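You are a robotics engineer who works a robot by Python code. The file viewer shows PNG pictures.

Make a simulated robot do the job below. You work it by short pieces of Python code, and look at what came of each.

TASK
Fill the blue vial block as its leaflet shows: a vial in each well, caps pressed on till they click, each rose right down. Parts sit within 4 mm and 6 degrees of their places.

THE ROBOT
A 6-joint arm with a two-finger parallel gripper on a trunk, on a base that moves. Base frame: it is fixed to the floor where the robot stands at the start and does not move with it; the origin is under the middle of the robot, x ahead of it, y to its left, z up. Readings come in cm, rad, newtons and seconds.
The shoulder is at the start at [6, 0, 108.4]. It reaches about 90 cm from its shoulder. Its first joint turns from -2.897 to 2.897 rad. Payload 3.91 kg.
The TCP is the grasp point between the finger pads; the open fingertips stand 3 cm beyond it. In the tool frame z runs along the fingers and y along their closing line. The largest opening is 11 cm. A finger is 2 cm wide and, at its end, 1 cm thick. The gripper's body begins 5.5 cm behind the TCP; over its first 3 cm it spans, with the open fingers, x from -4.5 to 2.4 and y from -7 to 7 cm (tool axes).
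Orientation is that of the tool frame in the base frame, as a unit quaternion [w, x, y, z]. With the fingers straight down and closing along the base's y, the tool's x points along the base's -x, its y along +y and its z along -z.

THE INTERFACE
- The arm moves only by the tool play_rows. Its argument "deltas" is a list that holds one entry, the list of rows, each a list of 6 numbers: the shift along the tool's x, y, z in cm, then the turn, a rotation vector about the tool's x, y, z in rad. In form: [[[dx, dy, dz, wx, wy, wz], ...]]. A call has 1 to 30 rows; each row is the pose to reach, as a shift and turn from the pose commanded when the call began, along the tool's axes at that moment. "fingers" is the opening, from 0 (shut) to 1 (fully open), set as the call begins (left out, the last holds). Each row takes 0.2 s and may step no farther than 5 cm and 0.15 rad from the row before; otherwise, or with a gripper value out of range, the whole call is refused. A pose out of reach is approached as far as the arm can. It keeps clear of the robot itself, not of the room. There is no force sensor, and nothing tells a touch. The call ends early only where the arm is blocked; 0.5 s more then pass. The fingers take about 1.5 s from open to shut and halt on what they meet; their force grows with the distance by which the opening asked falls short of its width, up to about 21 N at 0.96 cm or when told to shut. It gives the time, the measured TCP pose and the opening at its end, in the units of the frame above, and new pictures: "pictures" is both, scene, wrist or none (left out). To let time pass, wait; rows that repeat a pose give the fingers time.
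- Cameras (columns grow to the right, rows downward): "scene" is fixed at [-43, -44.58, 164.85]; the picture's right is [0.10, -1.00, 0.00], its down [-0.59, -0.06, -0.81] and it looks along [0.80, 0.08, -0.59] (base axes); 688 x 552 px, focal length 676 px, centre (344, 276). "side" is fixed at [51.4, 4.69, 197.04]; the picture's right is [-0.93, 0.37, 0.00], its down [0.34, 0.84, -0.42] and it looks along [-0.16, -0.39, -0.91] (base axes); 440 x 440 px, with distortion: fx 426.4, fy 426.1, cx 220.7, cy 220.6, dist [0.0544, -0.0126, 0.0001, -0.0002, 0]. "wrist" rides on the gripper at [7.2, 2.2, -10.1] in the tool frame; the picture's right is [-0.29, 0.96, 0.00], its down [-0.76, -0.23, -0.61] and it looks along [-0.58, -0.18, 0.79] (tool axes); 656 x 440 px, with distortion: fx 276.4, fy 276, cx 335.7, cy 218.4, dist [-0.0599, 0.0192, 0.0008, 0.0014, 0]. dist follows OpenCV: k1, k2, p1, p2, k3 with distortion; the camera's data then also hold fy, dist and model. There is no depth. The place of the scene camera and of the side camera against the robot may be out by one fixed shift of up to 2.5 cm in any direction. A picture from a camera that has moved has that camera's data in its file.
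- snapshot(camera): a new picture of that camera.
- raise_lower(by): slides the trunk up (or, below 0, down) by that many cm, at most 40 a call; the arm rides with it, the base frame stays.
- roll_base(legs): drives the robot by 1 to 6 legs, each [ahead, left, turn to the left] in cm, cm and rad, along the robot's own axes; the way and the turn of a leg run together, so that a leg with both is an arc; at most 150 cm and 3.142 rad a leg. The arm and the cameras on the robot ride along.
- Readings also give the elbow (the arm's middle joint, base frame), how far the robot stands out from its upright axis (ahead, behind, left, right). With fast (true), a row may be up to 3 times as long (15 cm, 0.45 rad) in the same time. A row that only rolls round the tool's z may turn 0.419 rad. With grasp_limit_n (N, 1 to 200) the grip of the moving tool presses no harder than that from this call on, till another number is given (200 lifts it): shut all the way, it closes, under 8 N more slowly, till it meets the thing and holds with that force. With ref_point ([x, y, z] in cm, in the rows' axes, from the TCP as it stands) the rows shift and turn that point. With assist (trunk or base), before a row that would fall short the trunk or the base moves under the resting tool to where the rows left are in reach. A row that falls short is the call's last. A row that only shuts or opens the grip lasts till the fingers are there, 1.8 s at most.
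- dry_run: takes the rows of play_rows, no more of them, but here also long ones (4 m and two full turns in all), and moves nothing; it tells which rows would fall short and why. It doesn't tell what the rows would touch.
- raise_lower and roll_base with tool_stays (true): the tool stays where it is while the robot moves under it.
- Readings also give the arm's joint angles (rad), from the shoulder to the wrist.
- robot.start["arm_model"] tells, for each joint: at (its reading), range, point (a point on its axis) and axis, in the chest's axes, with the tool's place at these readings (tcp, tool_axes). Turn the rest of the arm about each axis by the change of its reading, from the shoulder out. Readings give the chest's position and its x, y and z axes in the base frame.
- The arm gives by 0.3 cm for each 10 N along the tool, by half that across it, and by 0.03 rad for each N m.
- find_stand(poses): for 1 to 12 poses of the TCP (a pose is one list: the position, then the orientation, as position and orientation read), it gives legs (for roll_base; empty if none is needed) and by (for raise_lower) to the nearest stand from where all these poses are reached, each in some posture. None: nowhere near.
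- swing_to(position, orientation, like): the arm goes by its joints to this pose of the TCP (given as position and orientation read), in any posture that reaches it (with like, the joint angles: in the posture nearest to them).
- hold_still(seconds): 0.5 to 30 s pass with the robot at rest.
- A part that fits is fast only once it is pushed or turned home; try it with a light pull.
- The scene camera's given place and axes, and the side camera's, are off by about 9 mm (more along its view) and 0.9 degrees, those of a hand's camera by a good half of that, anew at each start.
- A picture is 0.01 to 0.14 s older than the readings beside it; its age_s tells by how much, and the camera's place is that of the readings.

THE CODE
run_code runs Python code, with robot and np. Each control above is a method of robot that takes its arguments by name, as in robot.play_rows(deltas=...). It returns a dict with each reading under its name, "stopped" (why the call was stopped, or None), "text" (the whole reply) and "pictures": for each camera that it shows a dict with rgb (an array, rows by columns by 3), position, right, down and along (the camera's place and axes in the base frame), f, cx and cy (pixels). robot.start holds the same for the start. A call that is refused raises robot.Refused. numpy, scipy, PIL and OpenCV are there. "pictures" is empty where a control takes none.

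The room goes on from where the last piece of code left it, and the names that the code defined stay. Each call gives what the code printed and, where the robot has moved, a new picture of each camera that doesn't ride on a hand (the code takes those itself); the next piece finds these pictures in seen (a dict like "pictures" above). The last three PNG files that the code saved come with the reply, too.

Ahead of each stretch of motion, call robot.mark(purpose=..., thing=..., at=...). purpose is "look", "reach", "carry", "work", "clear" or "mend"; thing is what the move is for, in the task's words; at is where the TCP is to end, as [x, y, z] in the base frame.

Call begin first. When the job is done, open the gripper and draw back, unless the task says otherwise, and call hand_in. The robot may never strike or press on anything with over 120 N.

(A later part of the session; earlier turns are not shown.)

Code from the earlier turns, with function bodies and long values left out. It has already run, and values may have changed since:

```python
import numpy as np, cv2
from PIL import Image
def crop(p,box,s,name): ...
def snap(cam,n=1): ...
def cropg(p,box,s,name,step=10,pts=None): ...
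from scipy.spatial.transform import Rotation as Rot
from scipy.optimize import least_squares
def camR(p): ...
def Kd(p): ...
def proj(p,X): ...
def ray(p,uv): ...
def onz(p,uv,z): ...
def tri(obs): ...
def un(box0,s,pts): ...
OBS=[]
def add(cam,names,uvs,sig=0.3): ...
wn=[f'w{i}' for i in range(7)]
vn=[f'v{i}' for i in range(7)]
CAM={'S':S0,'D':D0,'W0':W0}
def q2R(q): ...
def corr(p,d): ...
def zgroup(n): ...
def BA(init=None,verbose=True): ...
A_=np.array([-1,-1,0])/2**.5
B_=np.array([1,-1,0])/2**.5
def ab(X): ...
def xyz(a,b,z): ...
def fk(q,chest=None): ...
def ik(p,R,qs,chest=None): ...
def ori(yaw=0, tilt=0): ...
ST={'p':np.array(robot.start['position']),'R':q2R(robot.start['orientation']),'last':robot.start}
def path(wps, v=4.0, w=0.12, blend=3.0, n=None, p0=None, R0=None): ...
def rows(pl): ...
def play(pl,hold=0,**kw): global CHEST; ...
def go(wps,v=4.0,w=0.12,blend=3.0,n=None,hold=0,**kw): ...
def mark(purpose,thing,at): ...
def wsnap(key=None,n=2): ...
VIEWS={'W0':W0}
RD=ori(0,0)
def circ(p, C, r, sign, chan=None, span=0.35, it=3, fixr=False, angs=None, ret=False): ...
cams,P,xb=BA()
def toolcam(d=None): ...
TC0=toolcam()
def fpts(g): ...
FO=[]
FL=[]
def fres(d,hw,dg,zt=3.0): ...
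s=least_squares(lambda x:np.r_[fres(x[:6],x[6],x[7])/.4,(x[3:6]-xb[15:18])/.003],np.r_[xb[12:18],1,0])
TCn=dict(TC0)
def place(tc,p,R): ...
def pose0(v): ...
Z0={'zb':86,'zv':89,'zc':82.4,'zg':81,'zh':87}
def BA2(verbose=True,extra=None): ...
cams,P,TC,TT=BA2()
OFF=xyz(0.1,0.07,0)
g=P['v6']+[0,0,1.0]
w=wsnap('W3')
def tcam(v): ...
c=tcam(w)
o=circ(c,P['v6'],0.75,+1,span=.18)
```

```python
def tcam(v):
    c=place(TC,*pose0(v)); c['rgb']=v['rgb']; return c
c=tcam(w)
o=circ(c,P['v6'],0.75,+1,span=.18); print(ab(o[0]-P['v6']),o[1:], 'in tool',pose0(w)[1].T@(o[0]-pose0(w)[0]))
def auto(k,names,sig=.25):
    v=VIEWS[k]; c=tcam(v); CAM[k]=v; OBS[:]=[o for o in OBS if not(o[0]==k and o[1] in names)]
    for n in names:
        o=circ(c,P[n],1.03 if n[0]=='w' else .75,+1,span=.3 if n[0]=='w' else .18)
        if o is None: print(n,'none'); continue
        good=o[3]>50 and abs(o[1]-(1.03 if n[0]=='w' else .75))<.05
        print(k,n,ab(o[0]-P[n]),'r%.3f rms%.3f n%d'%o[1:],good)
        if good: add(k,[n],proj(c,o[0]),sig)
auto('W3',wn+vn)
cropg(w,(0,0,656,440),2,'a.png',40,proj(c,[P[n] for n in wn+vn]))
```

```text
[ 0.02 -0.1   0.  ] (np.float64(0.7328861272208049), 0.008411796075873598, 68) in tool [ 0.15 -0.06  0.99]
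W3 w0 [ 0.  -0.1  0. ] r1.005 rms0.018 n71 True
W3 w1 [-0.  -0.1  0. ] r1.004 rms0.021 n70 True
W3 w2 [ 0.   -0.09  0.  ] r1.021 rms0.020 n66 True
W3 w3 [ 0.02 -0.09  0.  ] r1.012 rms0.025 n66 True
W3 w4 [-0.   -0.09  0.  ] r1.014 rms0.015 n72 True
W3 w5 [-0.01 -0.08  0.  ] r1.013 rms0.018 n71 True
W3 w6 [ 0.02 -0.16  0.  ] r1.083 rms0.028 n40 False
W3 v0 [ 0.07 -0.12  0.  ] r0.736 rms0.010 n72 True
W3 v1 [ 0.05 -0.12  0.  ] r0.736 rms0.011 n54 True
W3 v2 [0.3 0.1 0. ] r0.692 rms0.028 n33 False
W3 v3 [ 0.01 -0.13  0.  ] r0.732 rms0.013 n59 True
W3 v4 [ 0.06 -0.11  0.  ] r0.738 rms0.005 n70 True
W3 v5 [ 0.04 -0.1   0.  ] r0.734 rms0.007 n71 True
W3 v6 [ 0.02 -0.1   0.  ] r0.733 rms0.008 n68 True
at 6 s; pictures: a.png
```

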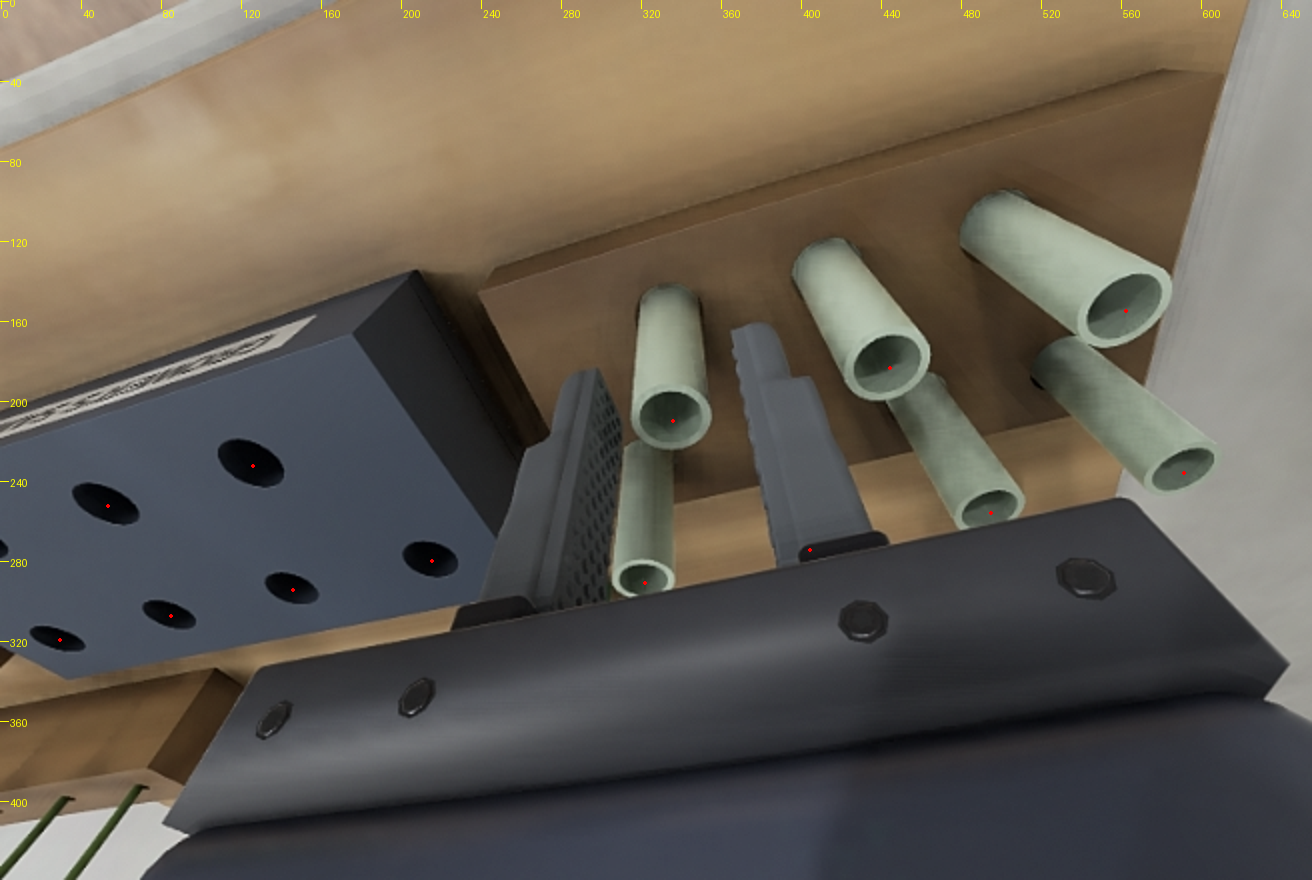

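```python
cams,P,TC,TT=BA2()
for n in wn+vn+['gFL']: print(n,ab(P[n]))
play([(ST['p'],ST['R'])],fingers=0,grasp_limit_n=14)
w=wsnap('G0'); i1=cropg(w,(270,110,410,250),5,None,10)
tgt=P['w0']+[0,0,1.0+7.7+0.9]-OFF
mark('carry','vial',P['w0']+[0,0,4.0])
p=ST['p'].copy()
go([(np.r_[p[:2],tgt[2]+1.0],RD),(tgt+[0,0,0.6],RD),(tgt,RD)],v=3,blend=2.0)
w=wsnap('W4'); i2=cropg(w,(270,110,410,250),5,None,10)
Image.fromarray(np.hstack([np.array(i1),np.array(i2)])).save('a.png')
cropg(w,(0,0,656,440),2,'b.png',40)
```

```text
rms 0.42882338608441395 tc [ 7.28  2.04 -9.57] [0.0028, 0.0069, 0.0049] [0.0228, 0.1212, 0.1651, 0.002, 0.0015, 0.0016] pad [0.95 0.03 2.88] 0.19414799952490283
W0 true-cmd [0.01 0.02 0.07] true-read [0.01 0.02 0.07] [ 1.3 -1.1  0.4]
W1 true-cmd [ 0.08  0.07 -0.09] true-read [ 0.04  0.   -0.05] [-0.5 -0.1  4.2]
W2 true-cmd [ 0.15  0.07 -0.01] true-read [-0.07 -0.12  0.02] [ 0.6 -0.8  5.5]
W3 true-cmd [0.04 0.16 0.01] true-read [-0.09 -0.04  0.03] [ 0.6 -0.7  5.5]
w0 [-8.03 47.52 86.13]
w1 [-1.63 47.5  86.13]
w2 [ 4.78 47.49 86.13]
w3 [11.18 47.47 86.13]
w4 [-4.86 41.71 86.13]
w5 [ 1.55 41.69 86.13]
w6 [ 7.96 41.68 86.13]
v0 [-31.44  47.55  88.96]
v1 [-26.46  47.54  88.96]
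v2 [-21.45  47.53  88.96]
v3 [-16.47  47.53  88.96]
v4 [-28.97  42.06  88.96]
v5 [-23.98  42.05  88.96]
v6 [-18.98  42.03  88.96]
gFL [-10.94  38.83  81.27]
t7.3 at [-19.16  42.21  90.07] err [-0.07  0.22  0.09] rot [ 1. -2. -0.] gap 1.88 chestz 108.33 
t9.6 at [-7.99 47.57 95.75] err [0.14 0.13 0.02] rot [ 1. -2. -0.] gap 1.88 chestz 108.33
at 10 s; pictures: scene, side, a.png, b.png
```

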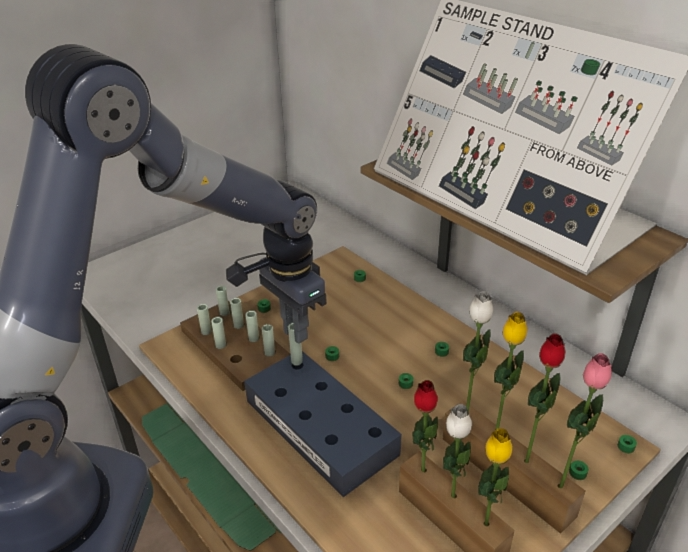

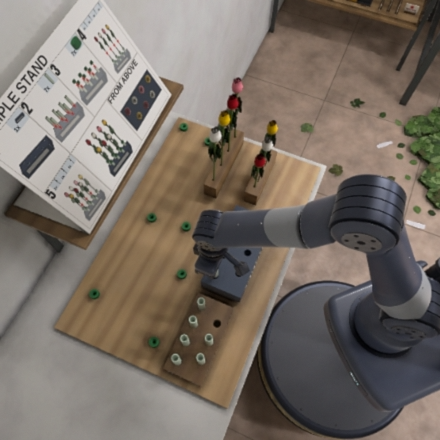

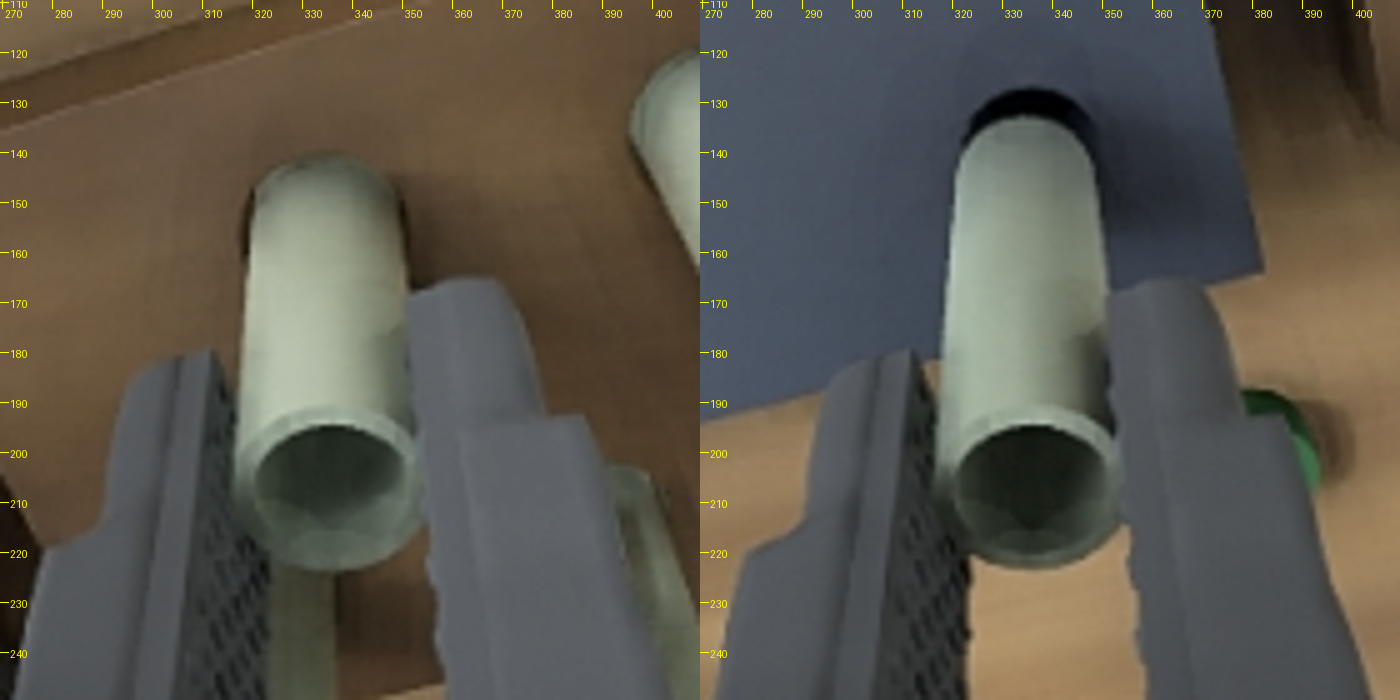

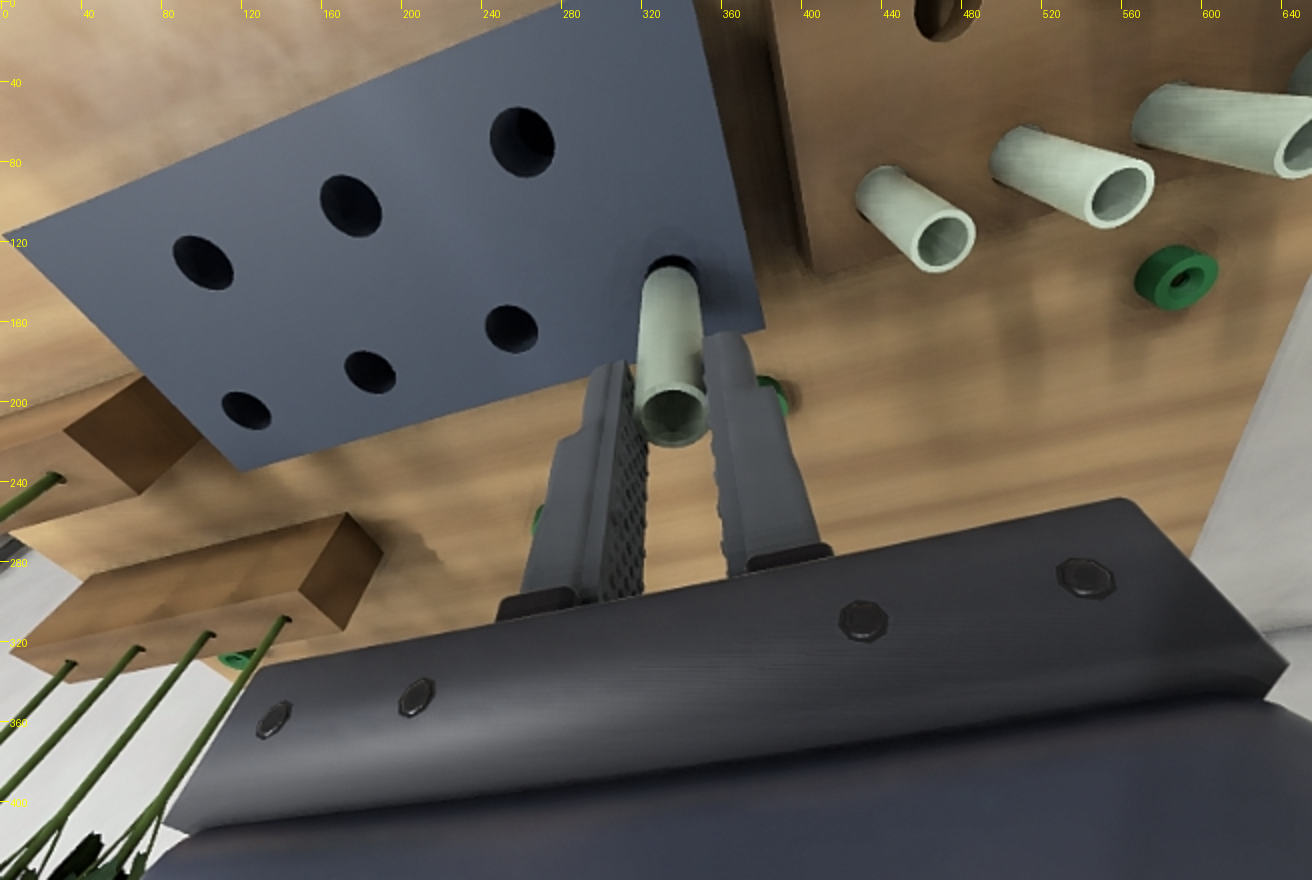

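```python
def locate(v,names,rad=None,verbose=True):
    # true tool pose from known level circles
    p0,R0=pose0(v); c=tcam(v); X=[];U=[]
    for n in names:
        r0=1.02 if n[0]=='w' else .74
        u=proj(c,P[n])[0]
        if not(15<u[0]<640 and 12<u[1]<330): continue
        o=circ(c,P[n],r0,+1,span=.3 if n[0]=='w' else .18)
        if o is not None and o[3]>52 and abs(o[1]-r0)<.045: X.append(P[n]); U.append(proj(c,o[0])[0])
    def T(x): return p0+x[:3],Rot.from_rotvec(x[3:]).as_matrix()@R0
    if not X: print('no marks'); v['T']=(p0,R0); return v['T']
    s=least_squares(lambda x:np.r_[(proj(place(TC,*T(x)),X)-U).ravel()/.2,x[:3]/.08,x[3:]/.002],np.zeros(6))
    v['T']=T(s.x)
    if verbose: print('marks',len(X),'rms px %.2f'%(.2*np.sqrt(np.mean(s.fun[:-6]**2))),'true-cmd',ab(v['T'][0]-v['cp']),(ab(Rot.from_matrix(v['T'][1]@v['cR'].T).as_rotvec())*1000).round(1))
    return v['T']
def lcam(v):
    c=place(TC,*v['T']); c['rgb']=v['rgb']; return c
pt,Rt=locate(w,wn[1:]+vn[:4]); c=lcam(w)
top=circ(c,pt+Rt@[.15,0,1.0],.74,+1,span=.18); print('top-well',ab(top[0]-P['w0']),top[1:])
front=np.radians(np.linspace(195,330,40))
for L in (6.6,6.8,7.0,7.2,7.4,7.6):
    o=circ(c,top[0]-[0,0,L],.95,-1,span=.3,fixr=True,angs=front); print(L,ab(o[0]-P['w0']),o[1:])
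o=circ(c,P['w0'],1.02,+1,span=.25,fixr=True,angs=front); print('well',ab(o[0]-P['w0']),o[1:])
Sn=snap('scene',4)
cropg(Sn,(270,310,330,380),12,'a.png',10,proj(cams['S'],[P['w0'],top[0],top[0]-[0,0,7.0]]))
```

```text
marks 8 rms px 0.06 true-cmd [0.06 0.08 0.06] [-0.5 -3.   1.8]
top-well [-0.03 -0.16  8.66] (np.float64(0.7283699360730086), 0.02220012774395599, 55)
6.6 [-0.06 -0.39  2.06] (0.95, 0.017860618505348792, 40)
6.8 [-0.04 -0.33  1.86] (0.95, 0.015741268667377836, 40)
7.0 [-0.02 -0.26  1.66] (0.95, 0.014026044826147532, 40)
7.2 [ 0.01 -0.19  1.46] (0.95, 0.012669970189461418, 40)
7.4 [ 0.03 -0.13  1.26] (0.95, 0.011661863729797174, 40)
7.6 [ 0.05 -0.06  1.06] (0.95, 0.011133411713915055, 40)
well [-0.01  0.01  0.  ] (1.02, 0.013869511818866618, 40)
at 10 s; pictures: a.png
```

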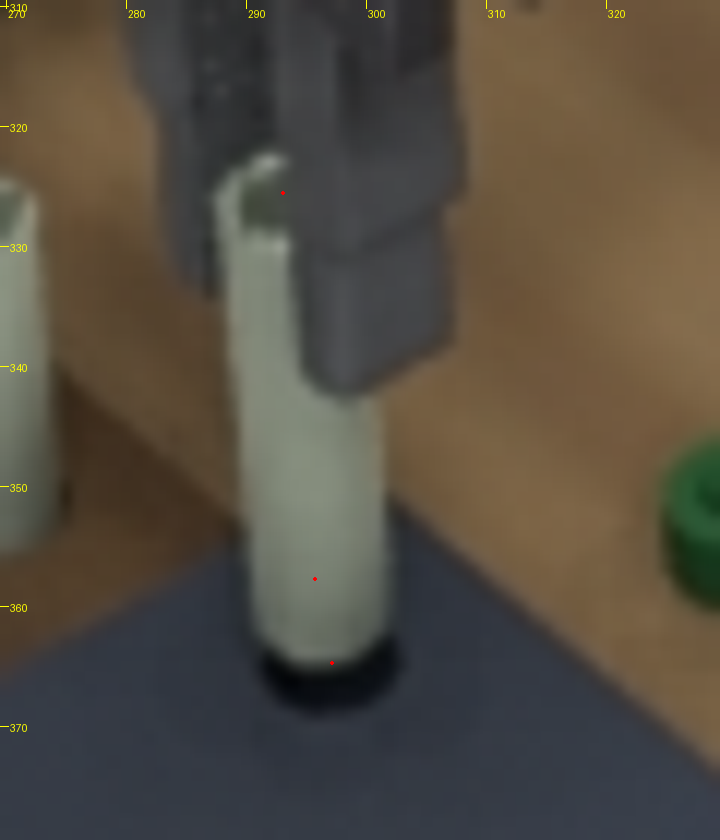

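```python
p=ST['p']+xyz(-0.03,0.07,0)
r=go([(p-[0,0,1.8],RD)],n=3)
w=wsnap('G1'); locate(w,wn[1:]+vn[:4]); i1=cropg(w,(270,110,410,250),5,None,10)
if w['T'][0][2]-ST['p'][2]<0.2:
    r=go([(p-[0,0,4.9],RD)],n=4)
w=wsnap('G2'); locate(w,wn[1:]+vn[:4]); i2=cropg(w,(270,110,410,250),5,None,10)
Image.fromarray(np.hstack([np.array(i1),np.array(i2)])).save('a.png')
c=lcam(w); pt,Rt=w['T']; top=circ(c,pt+Rt@[.15,0,1.0],.74,+1,span=.18); print('top-well',ab(top[0]-P['w0']),top[1:])
```

```text
t10.4 at [-8.02 47.53 94.  ] err [0.15 0.01 0.07] rot [-1. -3. -0.] gap 1.88 chestz 108.33 
marks 8 rms px 0.07 true-cmd [0.03 0.05 0.1 ] [-1.6 -2.6  1.9]
t11.6 at [-8.17 47.57 90.97] err [-0.    0.05  0.14] rot [-1. -3. -0.] gap 1.88 chestz 108.35 
marks 8 rms px 0.06 true-cmd [-0.    0.06  0.19] [-3.  -3.1  1.8]
top-well [-0.13 -0.11  3.89] (np.float64(0.730404880902475), 0.018573822547423038, 54)
at 12 s; pictures: scene, side, a.png
```

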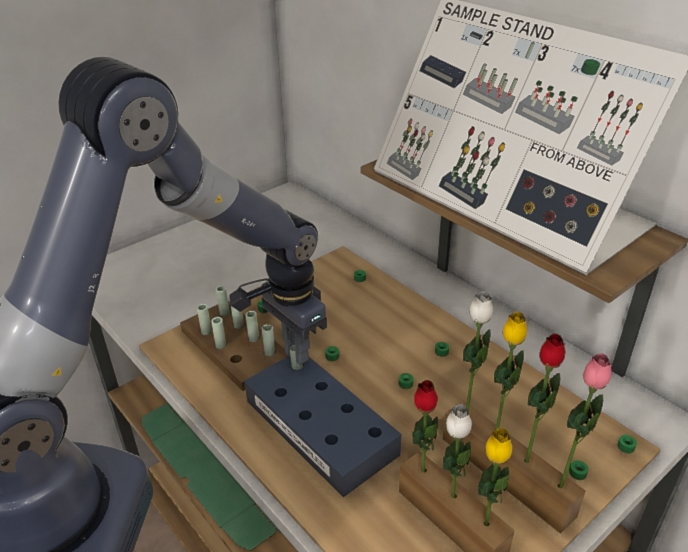

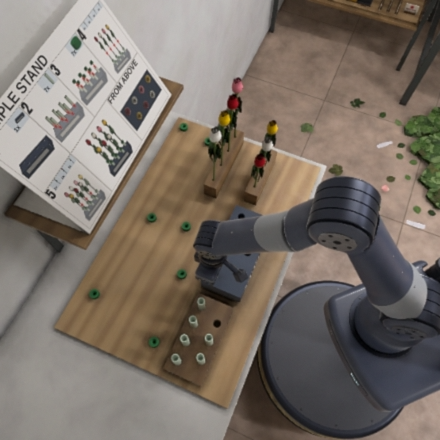

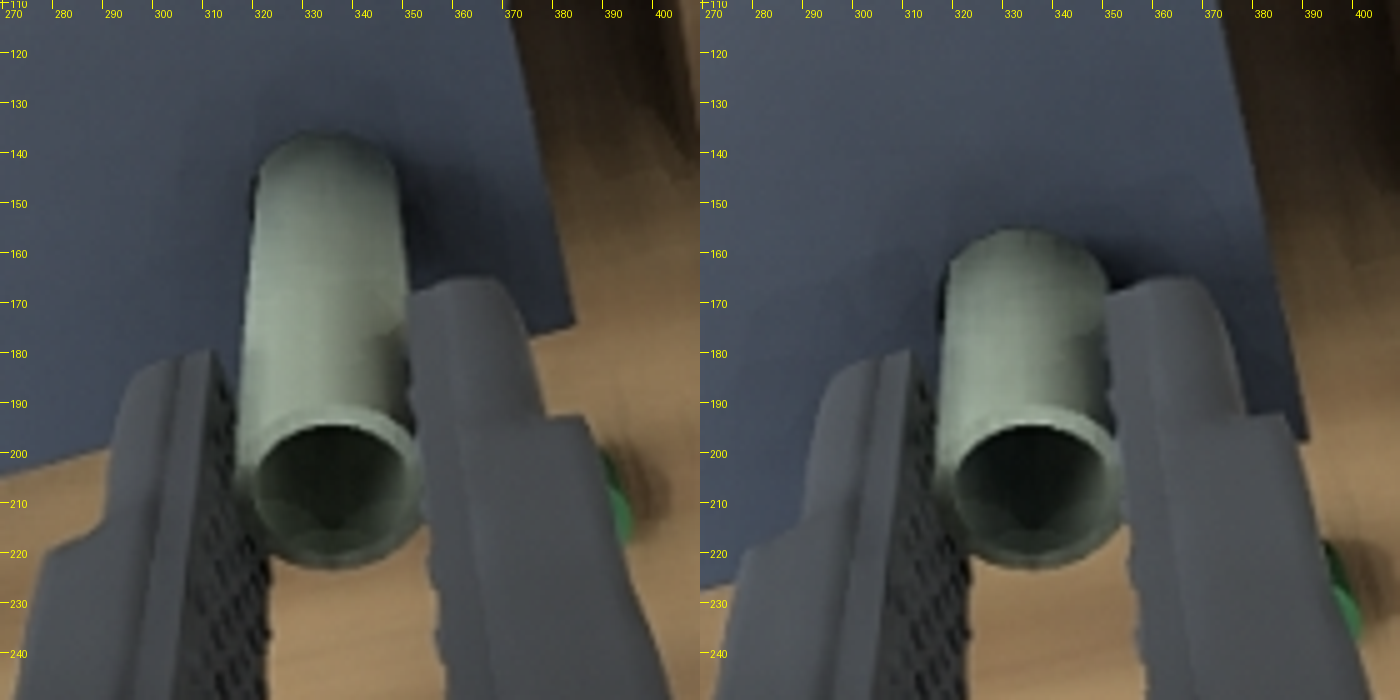

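```python
r=go([(ST['p']+xyz(0.05,0.03,-0.5),RD)],n=2)
w=wsnap('G3'); locate(w,wn[1:]+vn[:4]); cropg(w,(270,110,410,250),5,'a.png',10)
c=lcam(w); pt,Rt=w['T']; top=circ(c,pt+Rt@[.15,0,1.0],.74,+1,span=.18); print('top-well',ab(top[0]-P['w0']),top[1:])
```

```text
t12.2 at [-8.17 47.62 90.82] err [-0.05  0.08  0.49] rot [2. 1. 1.] gap 1.9 chestz 108.35 
marks 8 rms px 0.08 true-cmd [-0.    0.1   0.51] [ 2.  -0.7  2.5]
top-well [-0.04  0.1   3.71] (np.float64(0.7367149671326417), 0.01809203797370123, 62)
at 12 s; pictures: scene, side, a.png
```

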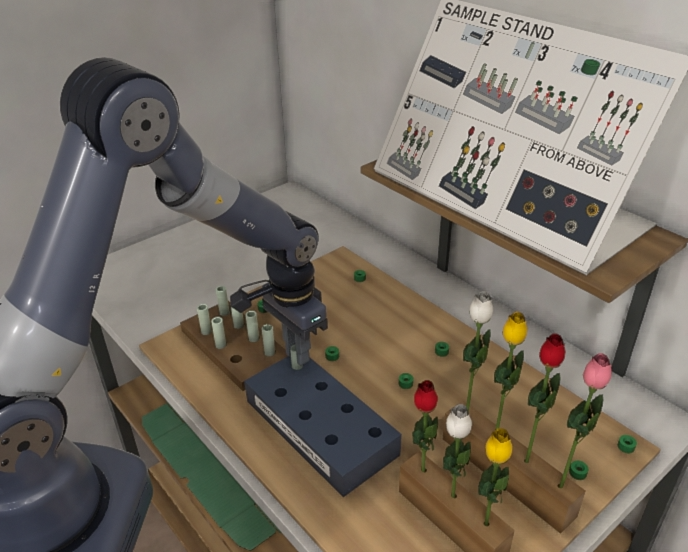

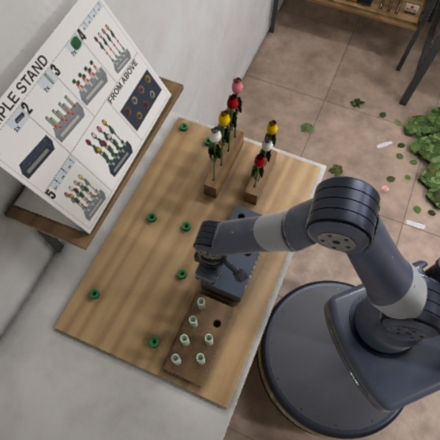

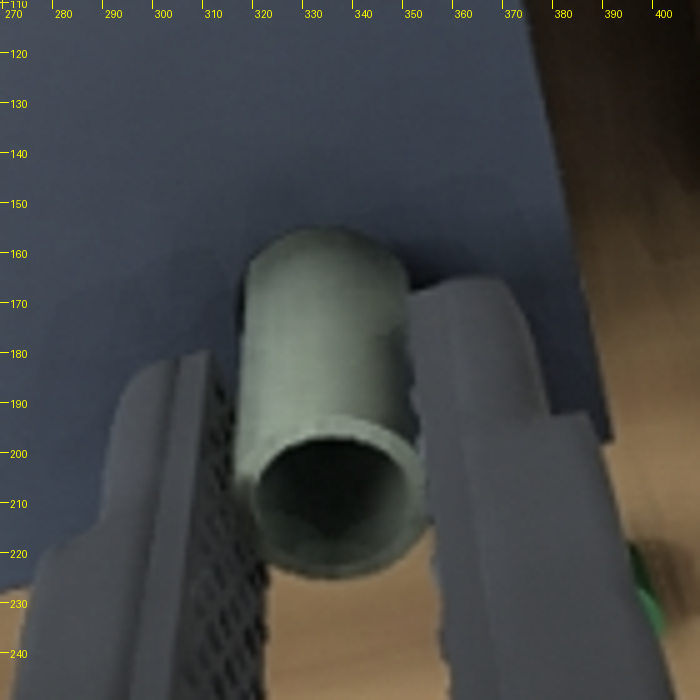

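```python
v=VIEWS['W4']; c=lcam(v)
g=np.clip(v['rgb'].astype(float)*7,0,255).astype(np.uint8)
th=np.linspace(0,2*np.pi,24,endpoint=False); ring=np.cos(th)[:,None]*A_+np.sin(th)[:,None]*B_
i1=cropg(g,(235,45,290,100),12,None,10,proj(c,P['w4']-[0,0,3.85]+1.02*ring))
v=VIEWS['W3']; c=tcam(v)
g=np.clip(v['rgb'].astype(float)*2.5,0,255).astype(np.uint8)
i2=cropg(g,(165,125,275,235),6,None,10,proj(c,[P['bFL'],P['gFL'],P['gFL']+[0,0,1.0],P['gFL']+[0,0,1.0]+4*B_,P['gFL']+4*B_]))
Image.fromarray(np.hstack([np.array(i1),np.array(i2)])).save('a.png')
```

```text
at 12 s; pictures: a.png
```

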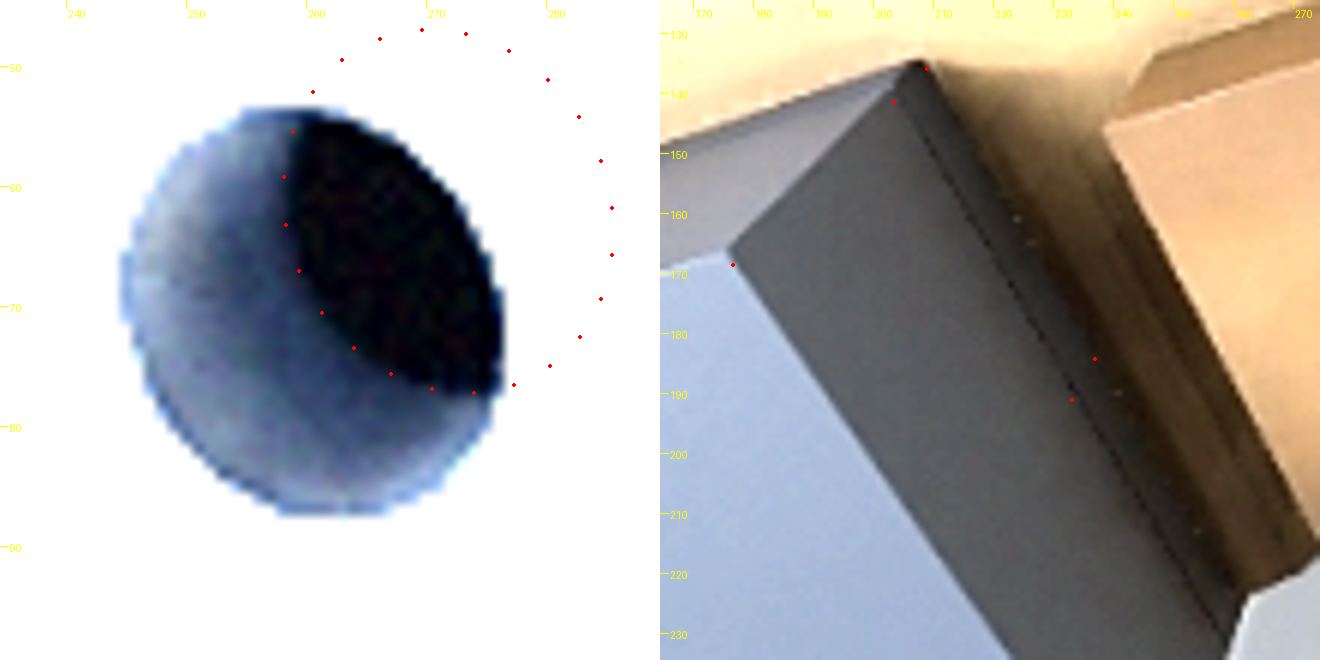

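```python
OFF=xyz(0.03,0.09,0.04)
ZV=P['w0'][2]+3.87   # top of a seated vial
freeW=set(wn[1:]); trayV=set(vn[:6])
def marks(ex=()): return [n for n in sorted(freeW)+sorted(trayV) if n not in ex]
def release(thing,gap,up,R=None,n=3):
    R=ST['R'] if R is None else R
    t=ST['p']+up; mark('clear',thing,t)
    pl=[(ST['p'],ST['R'])]*2+path([(t,R)],n=n)
    return play(pl,fingers=gap/11)
def vial_pick(v):
    g=P[v]+[0,0,1.0]; mark('reach','vial',g); g=g-OFF
    zs=max(ST['p'][2],ZV+2.9+1.6)
    go([(np.r_[g[:2],zs],RD),(g,RD)],v=3.5,blend=2.0)
    w=wsnap('g'+v); pt,Rt=locate(w,marks([v])); o=circ(lcam(w),P[v],.74,+1,span=.18); d=o[0]-pt; print(' vial-tool',ab(d),o[1:])
    assert abs(d@A_)<.2 and abs(d@B_)<.3
    r=play([(ST['p'],ST['R'])],fingers=0,grasp_limit_n=14); assert 1.7<r['finger_gap']<2.0
    trayV.discard(v)
def vial_carry(wl):
    t=P[wl]+[0,0,9.6]-OFF; mark('carry','vial',np.r_[P[wl][:2],ZV+1.0]); p=ST['p'].copy(); zh=ZV+8.7+2.0
    go([(np.r_[p[:2],zh],RD),(np.r_[t[:2],zh],RD),(t,RD)],v=3.8,blend=2.0)
    w=wsnap('p'+wl); pt,Rt=locate(w,marks([wl])); c=lcam(w)
    top=circ(c,pt+Rt@[.05,0,1.0],.74,+1,span=.2); ft=circ(c,top[0]-[0,0,7.65],.95,-1,span=.3,fixr=True,angs=front)
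    print(' top-well',ab(top[0]-P[wl]),top[1:],'\n foot-well',ab(ft[0]-P[wl]),ft[1:])
    return w,top[0]-P[wl],ft[0]-P[wl],ft[3]
def vial_insert(wl,dt,df):
    d=-(0.7*df+0.3*dt)+xyz(0.02,0,0); d[2]=0; assert np.linalg.norm(d)<.35
    p=ST['p']+d; z=ZV+1.0-0.04-0.15
    play([(p-[0,0,.3],RD),(p-[0,0,.8],RD),(p-[0,0,1.5],RD),(p-[0,0,2.7],RD),(p-[0,0,4.0],RD),(np.r_[p[:2],z+.2],RD),(np.r_[p[:2],z],RD)])
    w=wsnap('i'+wl); freeW.discard(wl); pt,Rt=locate(w,marks())
    o=circ(lcam(w),np.r_[P[wl][:2],ZV],.74,+1,span=.2); print(' seated top-well',ab(o[0]-P[wl]),o[1:],'tcp above top',pt[2]-ZV)
    return w,abs((o[0]-P[wl])@B_)<.22 and pt[2]-ZV<1.15
release('vial',3.4,np.array([0,0,4.2]))
w=wsnap('r0'); locate(w,marks()); o=circ(lcam(w),np.r_[P['w0'][:2],ZV],.74,+1,span=.2); print(ab(o[0]-P['w0']),o[1:])
cropg(w,(0,0,656,440),1.5,'a.png',40)
vial_pick('v5'); w,dt,df,nf=vial_carry('w1')
cropg(w,(0,0,656,440),2,'b.png',40)
```

```text
t13.9 at [-8.19 47.39 94.6 ] err [-0.07 -0.16  0.07] rot [2. 1. 1.] gap 3.4 chestz 108.33 
marks 8 rms px 0.05 true-cmd [-0.06  0.01  0.06] [ 2.1 -1.1  2.2]
[-0.07 -0.05  3.87] (np.float64(0.7354943616666887), 0.008333743153477246, 72)
t15.9 at [-23.96  41.9   89.99] err [ 0.04 -0.06  0.07] rot [ 1. -2.  1.] gap 3.4 chestz 108.34 
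marks 4 rms px 0.03 true-cmd [ 0.03 -0.08  0.15] [ 0.7 -2.9  1.8]
 vial-tool [ 0.    0.16 -1.11] (np.float64(0.7381885485381481), 0.007656584573942071, 70)
t17.0 at [-23.96  41.89  89.98] err [ 0.05 -0.07  0.06] rot [-3. -3.  1.] gap 1.87 chestz 108.33 
t19.9 at [-1.41 47.26 95.82] err [ 0.26 -0.15  0.13] rot [-3. -3.  1.] gap 1.87 chestz 108.45 
marks 6 rms px 0.07 true-cmd [0.19 0.02 0.11] [-1.  -3.1  2.3]
 top-well [0.16 0.07 8.67] (np.float64(0.7241408439981187), 0.02080319698346242, 61) 
 foot-well [0.22 0.19 1.02] (0.95, 0.010260207190099263, 40)
at 20 s; pictures: scene, side, a.png, b.png
```

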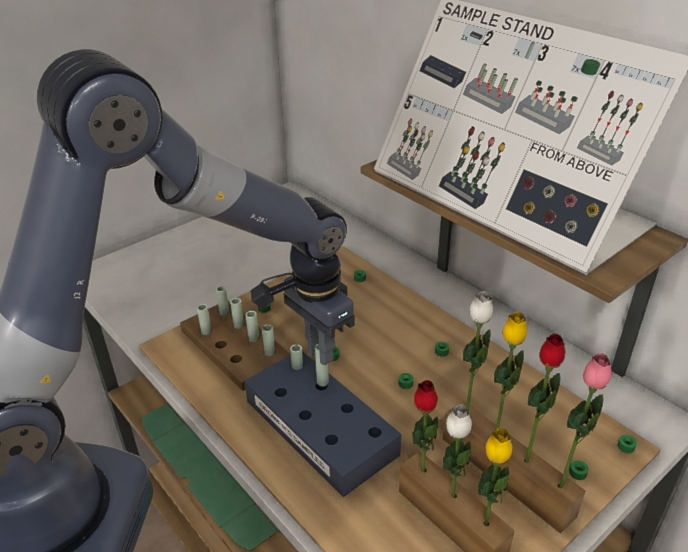

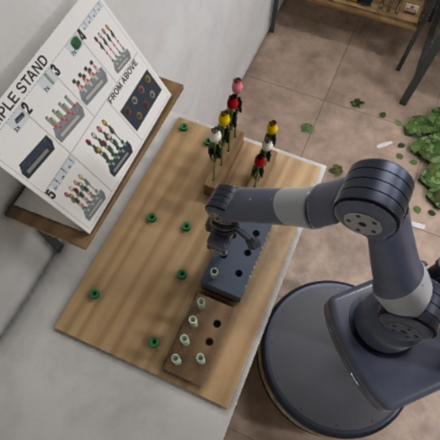

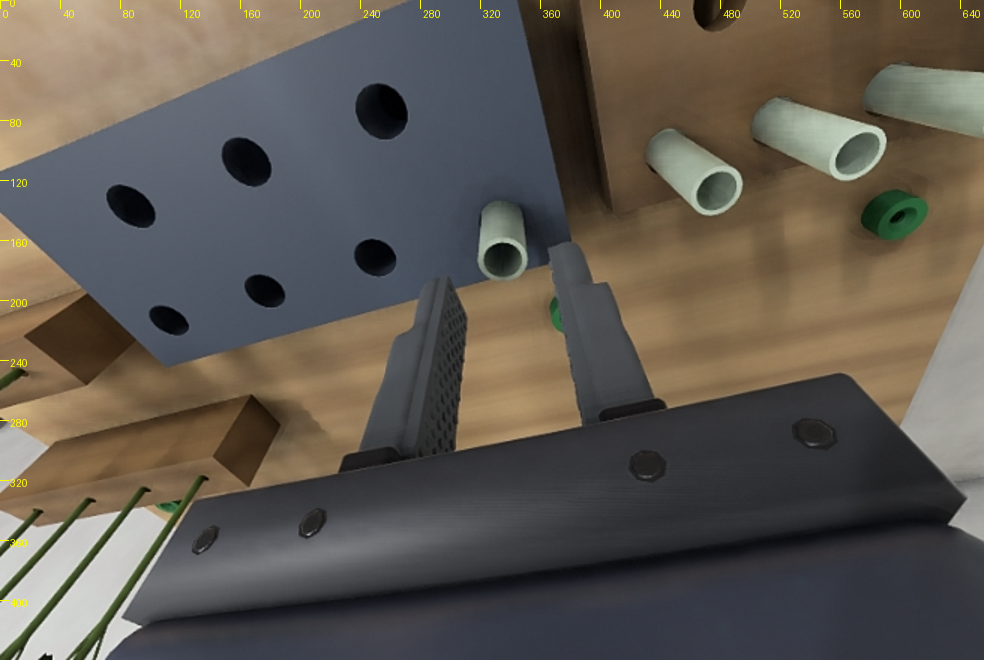

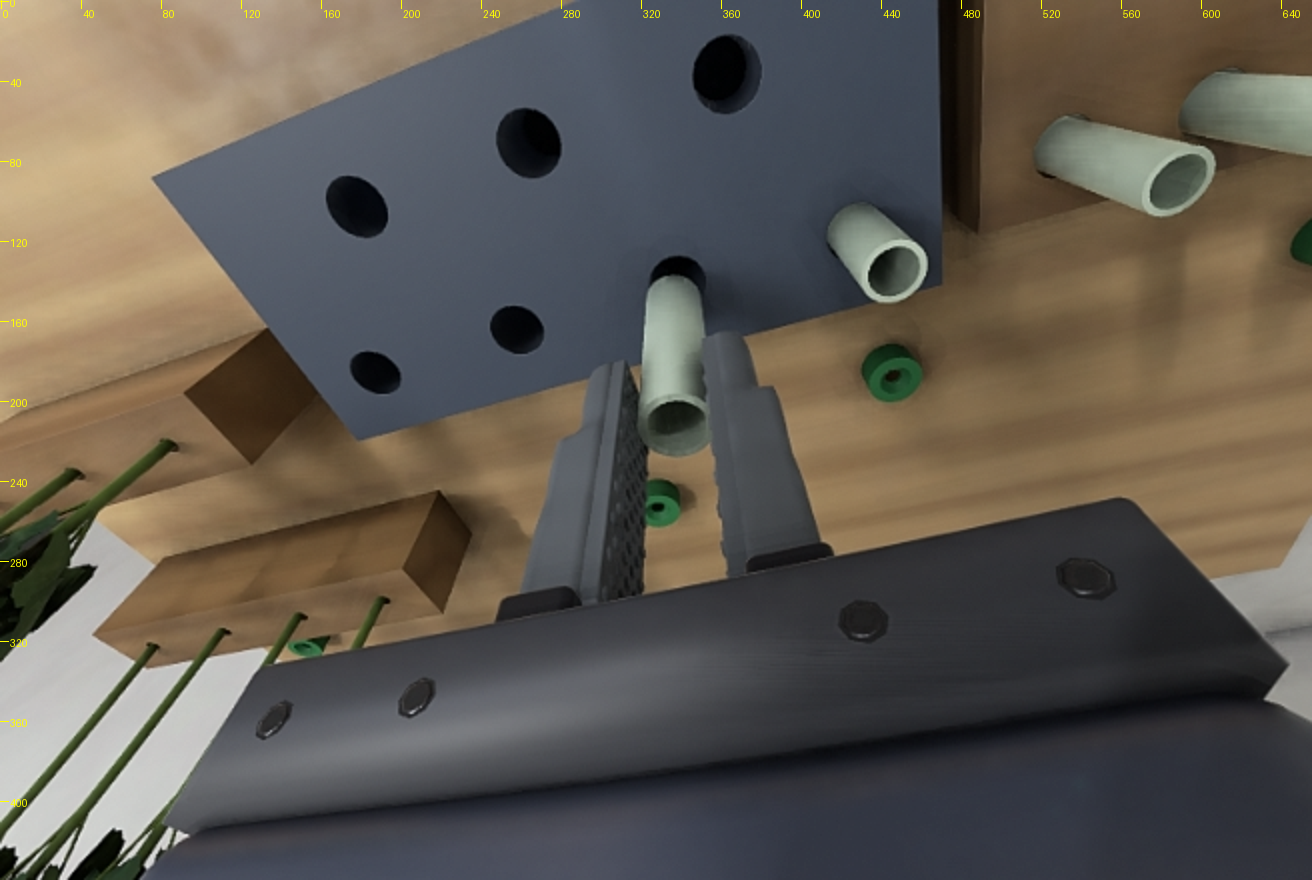

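```python
GH=1.11
def vial_meas(wl):
    w=wsnap('p'+wl+str(len(VIEWS))); pt,Rt=locate(w,marks([wl])); c=lcam(w)
    top=circ(c,pt+Rt@[.0,0,GH],.74,+1,span=.25); ft=circ(c,top[0]-[0,0,7.6],.95,-1,span=.3,fixr=True,angs=front)
    print(' top-well',ab(top[0]-P[wl]),top[1:],'\n foot-well',ab(ft[0]-P[wl]),ft[1:])
    return w,top[0]-P[wl],ft[0]-P[wl],ft[3]
go([(ST['p']+xyz(-.19,-.18,-.7),RD)],n=2)
w,dt,df,nf=vial_meas('w1')
cropg(w,(270,110,410,250),5,'a.png',10)
```

```text
t20.5 at [-1.86 47.41 95.02] err [-0.01  0.18  0.03] rot [-0. -4.  1.] gap 1.87 chestz 108.45 
marks 6 rms px 0.07 true-cmd [0.03 0.1  0.05] [ 0.6 -3.2  2.7]
 top-well [-0.17  0.05  7.8 ] (np.float64(0.732679322431846), 0.021011951640148945, 63) 
 foot-well [-0.11  0.13  0.2 ] (0.95, 0.01019619439574768, 38)
at 21 s; pictures: scene, side, a.png
```

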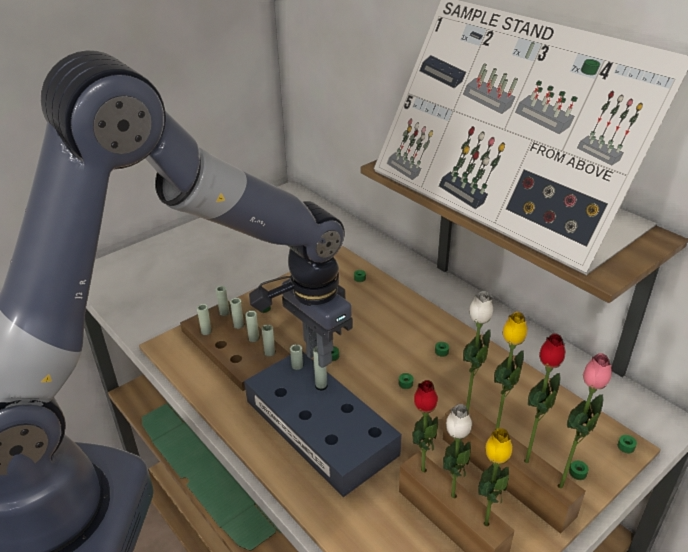

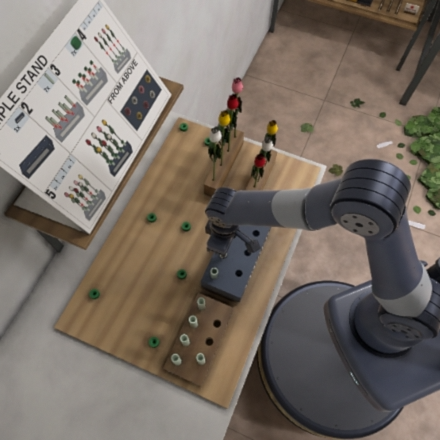

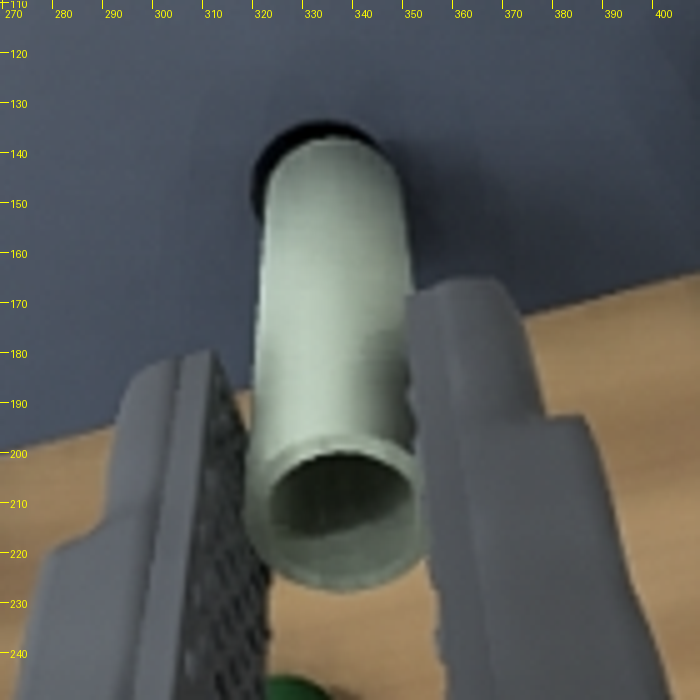

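```python
OFF=xyz(0.02,0.08,0.05)
def vial_insert(wl,w,dt,df):
    e=w['T'][0]-w['cp']-OFF            # passing part of the arm's error
    d=-(0.7*df+0.3*dt-e); d[2]=0; print(' corr',ab(d)); assert np.linalg.norm(d)<.35
    p=ST['p']+d; h=df[2]-e[2]; z=ZV+GH-OFF[2]-0.2; pl=[]
    hs=([0.5,0.2] if h>0.6 else [0.15])+[-0.15,-0.7,-1.7,-2.8]
    for x in hs: pl.append((p-[0,0,h-x],RD))
    play(pl+[(np.r_[p[:2],z+.35],RD),(np.r_[p[:2],z],RD)])
    w=wsnap('i'+wl); freeW.discard(wl); pt,Rt=locate(w,marks())
    o=circ(lcam(w),np.r_[P[wl][:2],ZV],.74,+1,span=.2); print(' seated top-well',ab(o[0]-P[wl]),o[1:],'tcp above top',pt[2]-ZV)
    return w,abs((o[0]-P[wl])@B_)<.22 and pt[2]-ZV<GH+.12 and o[3]>40
w,ok=vial_insert('w1',w,dt,df); print(ok)
cropg(w,(170,60,510,290),3,'a.png',20)
```

```text
corr [ 0.13 -0.09  0.  ]
t22.1 at [-1.55 47.24 91.03] err [0.17 0.1  0.17] rot [-0. -4. -0.] gap 1.87 chestz 108.47 
marks 5 rms px 0.04 true-cmd [0.08 0.08 0.21] [-0.7 -4.2  1.8]
 seated top-well [ 0.01 -0.08  3.87] (np.float64(0.7277712217594834), 0.01846623107980718, 65) tcp above top 1.0700495862209465
True
at 22 s; pictures: scene, side, a.png
```

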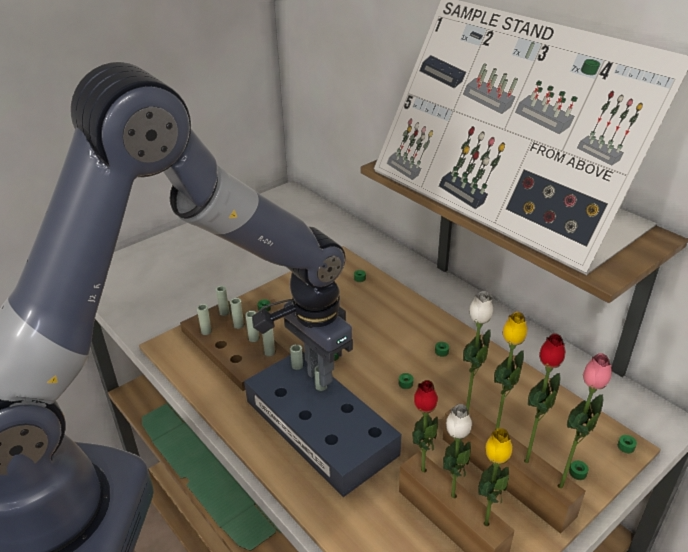

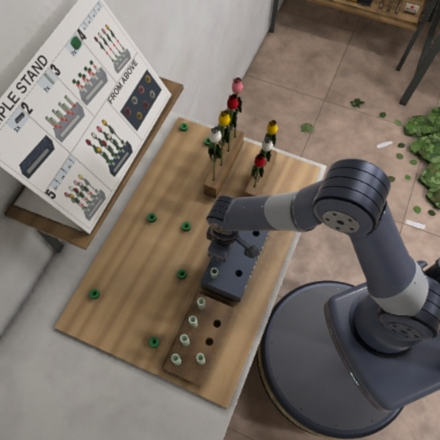

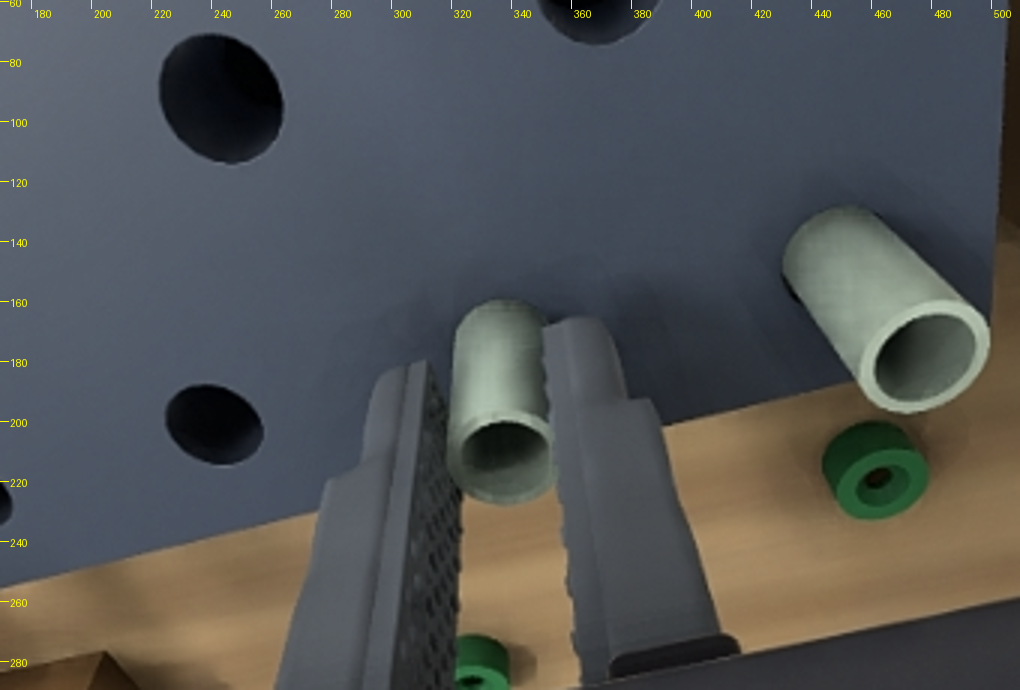

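```python
def vial_pick(v):
    global GH
    g=P[v]+[0,0,1.0]; mark('reach','vial',g); g=g-OFF
    zs=max(ST['p'][2],ZV+2.9+1.6)
    go([(np.r_[g[:2],zs],RD),(g,RD)],v=3.5,blend=2.0)
    w=wsnap('g'+v); pt,Rt=locate(w,marks([v])); o=circ(lcam(w),P[v],.74,+1,span=.18); d=o[0]-pt; print(' vial-tool',ab(d),o[1:])
    assert abs(d@A_)<.22 and abs(d@B_)<.3
    r=play([(ST['p'],ST['R'])],fingers=0,grasp_limit_n=14); assert 1.7<r['finger_gap']<2.0
    w=wsnap('h'+v); pt,Rt=locate(w,marks([v])); GH=pt[2]-P[v][2]
    o=circ(lcam(w),P[v],.74,+1,span=.25); d=o[0]-pt; print(' held vial-tool',ab(d),o[1:])
    trayV.discard(v); return d if o[3]>45 else 0*d
def vial_carry(wl,d):
    t=P[wl]+[0,0,7.6+GH+0.9]-OFF-np.r_[d[:2],0]-xyz(.03,.05,0); mark('carry','vial',np.r_[P[wl][:2],ZV+1.0]); p=ST['p'].copy(); zh=ZV+8.7+2.0
    go([(np.r_[p[:2],zh],RD),(np.r_[t[:2],zh],RD),(t,RD)],v=3.8,blend=2.0)
    return vial_meas(wl)
def vial_cycle(v,wl):
    release('vial',3.4,np.array([0,0,4.0]))
    d=vial_pick(v); w,dt,df,nf=vial_carry(wl,d)
    i1=cropg(w,(170,60,510,290),2,None,20); i1.save('a.png')
    assert nf>30 and np.linalg.norm((dt-df)[:2])<.22
    w,ok=vial_insert(wl,w,dt,df); i2=cropg(w,(170,60,510,290),2,None,20)
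    Image.fromarray(np.hstack([np.array(i1),np.array(i2)])).save('a.png'); print('ok',ok); return ok
vial_cycle('v4','w2')
for n in ['r0','r4','h4','h0']: print(n,ab(P[n]))
```

```text
t23.9 at [-1.64 47.25 94.9 ] err [0.08 0.1  0.04] rot [-2. -1. -0.] gap 3.38 chestz 108.45 
t26.5 at [-29.02  42.    89.91] err [-0.03  0.02 -0.  ] rot [-3. -3. -0.] gap 3.38 chestz 108.24 
marks 1 rms px 0.02 true-cmd [ 0.03 -0.    0.04] [-2.2 -3.7  0.4]
 vial-tool [-0.04  0.11 -0.99] (np.float64(0.737602991907505), 0.00737519621694368, 67)
t27.5 at [-28.89  42.07  90.07] err [0.09 0.09 0.16] rot [-3. -3. -0.] gap 1.84 chestz 108.24 
marks 2 rms px 0.02 true-cmd [ 0.03 -0.02  0.12] [-2.1 -3.6  0.4]
 held vial-tool [-0.02 -0.01 -1.07] (np.float64(0.6363475764688783), 0.025820140838289016, 48)
t30.9 at [ 4.74 47.25 95.82] err [-0.02 -0.12  0.17] rot [-3. -3. -0.] gap 1.84 chestz 108.44 
marks 3 rms px 0.05 true-cmd [-0.04 -0.    0.13] [-1.5 -3.6  1.5]
 top-well [-0.04 -0.    8.58] (np.float64(0.7346415750892896), 0.016312110565528115, 61) 
 foot-well [-0.02  0.06  0.98] (0.95, 0.011024010688143742, 40)
 corr [-0.03 -0.13  0.  ]
t32.7 at [ 4.85 47.22 91.06] err [ 0.13 -0.02  0.24] rot [-4. -2. -0.] gap 1.84 chestz 108.44 
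marks 3 rms px 0.03 true-cmd [0.09 0.09 0.21] [-2.8 -2.3  1.6]
 seated top-well [0.09 0.04 3.87] (np.float64(0.8250700046186709), 0.023730268801642827, 46) tcp above top 1.0367433031961184
ok True
r0 [ 19.09  59.   108.35]
r4 [ 21.    47.06 101.41]
h4 [21.35 47.43 87.1 ]
h0 [18.49 59.49 87.1 ]
at 33 s; pictures: scene, side, a.png
```

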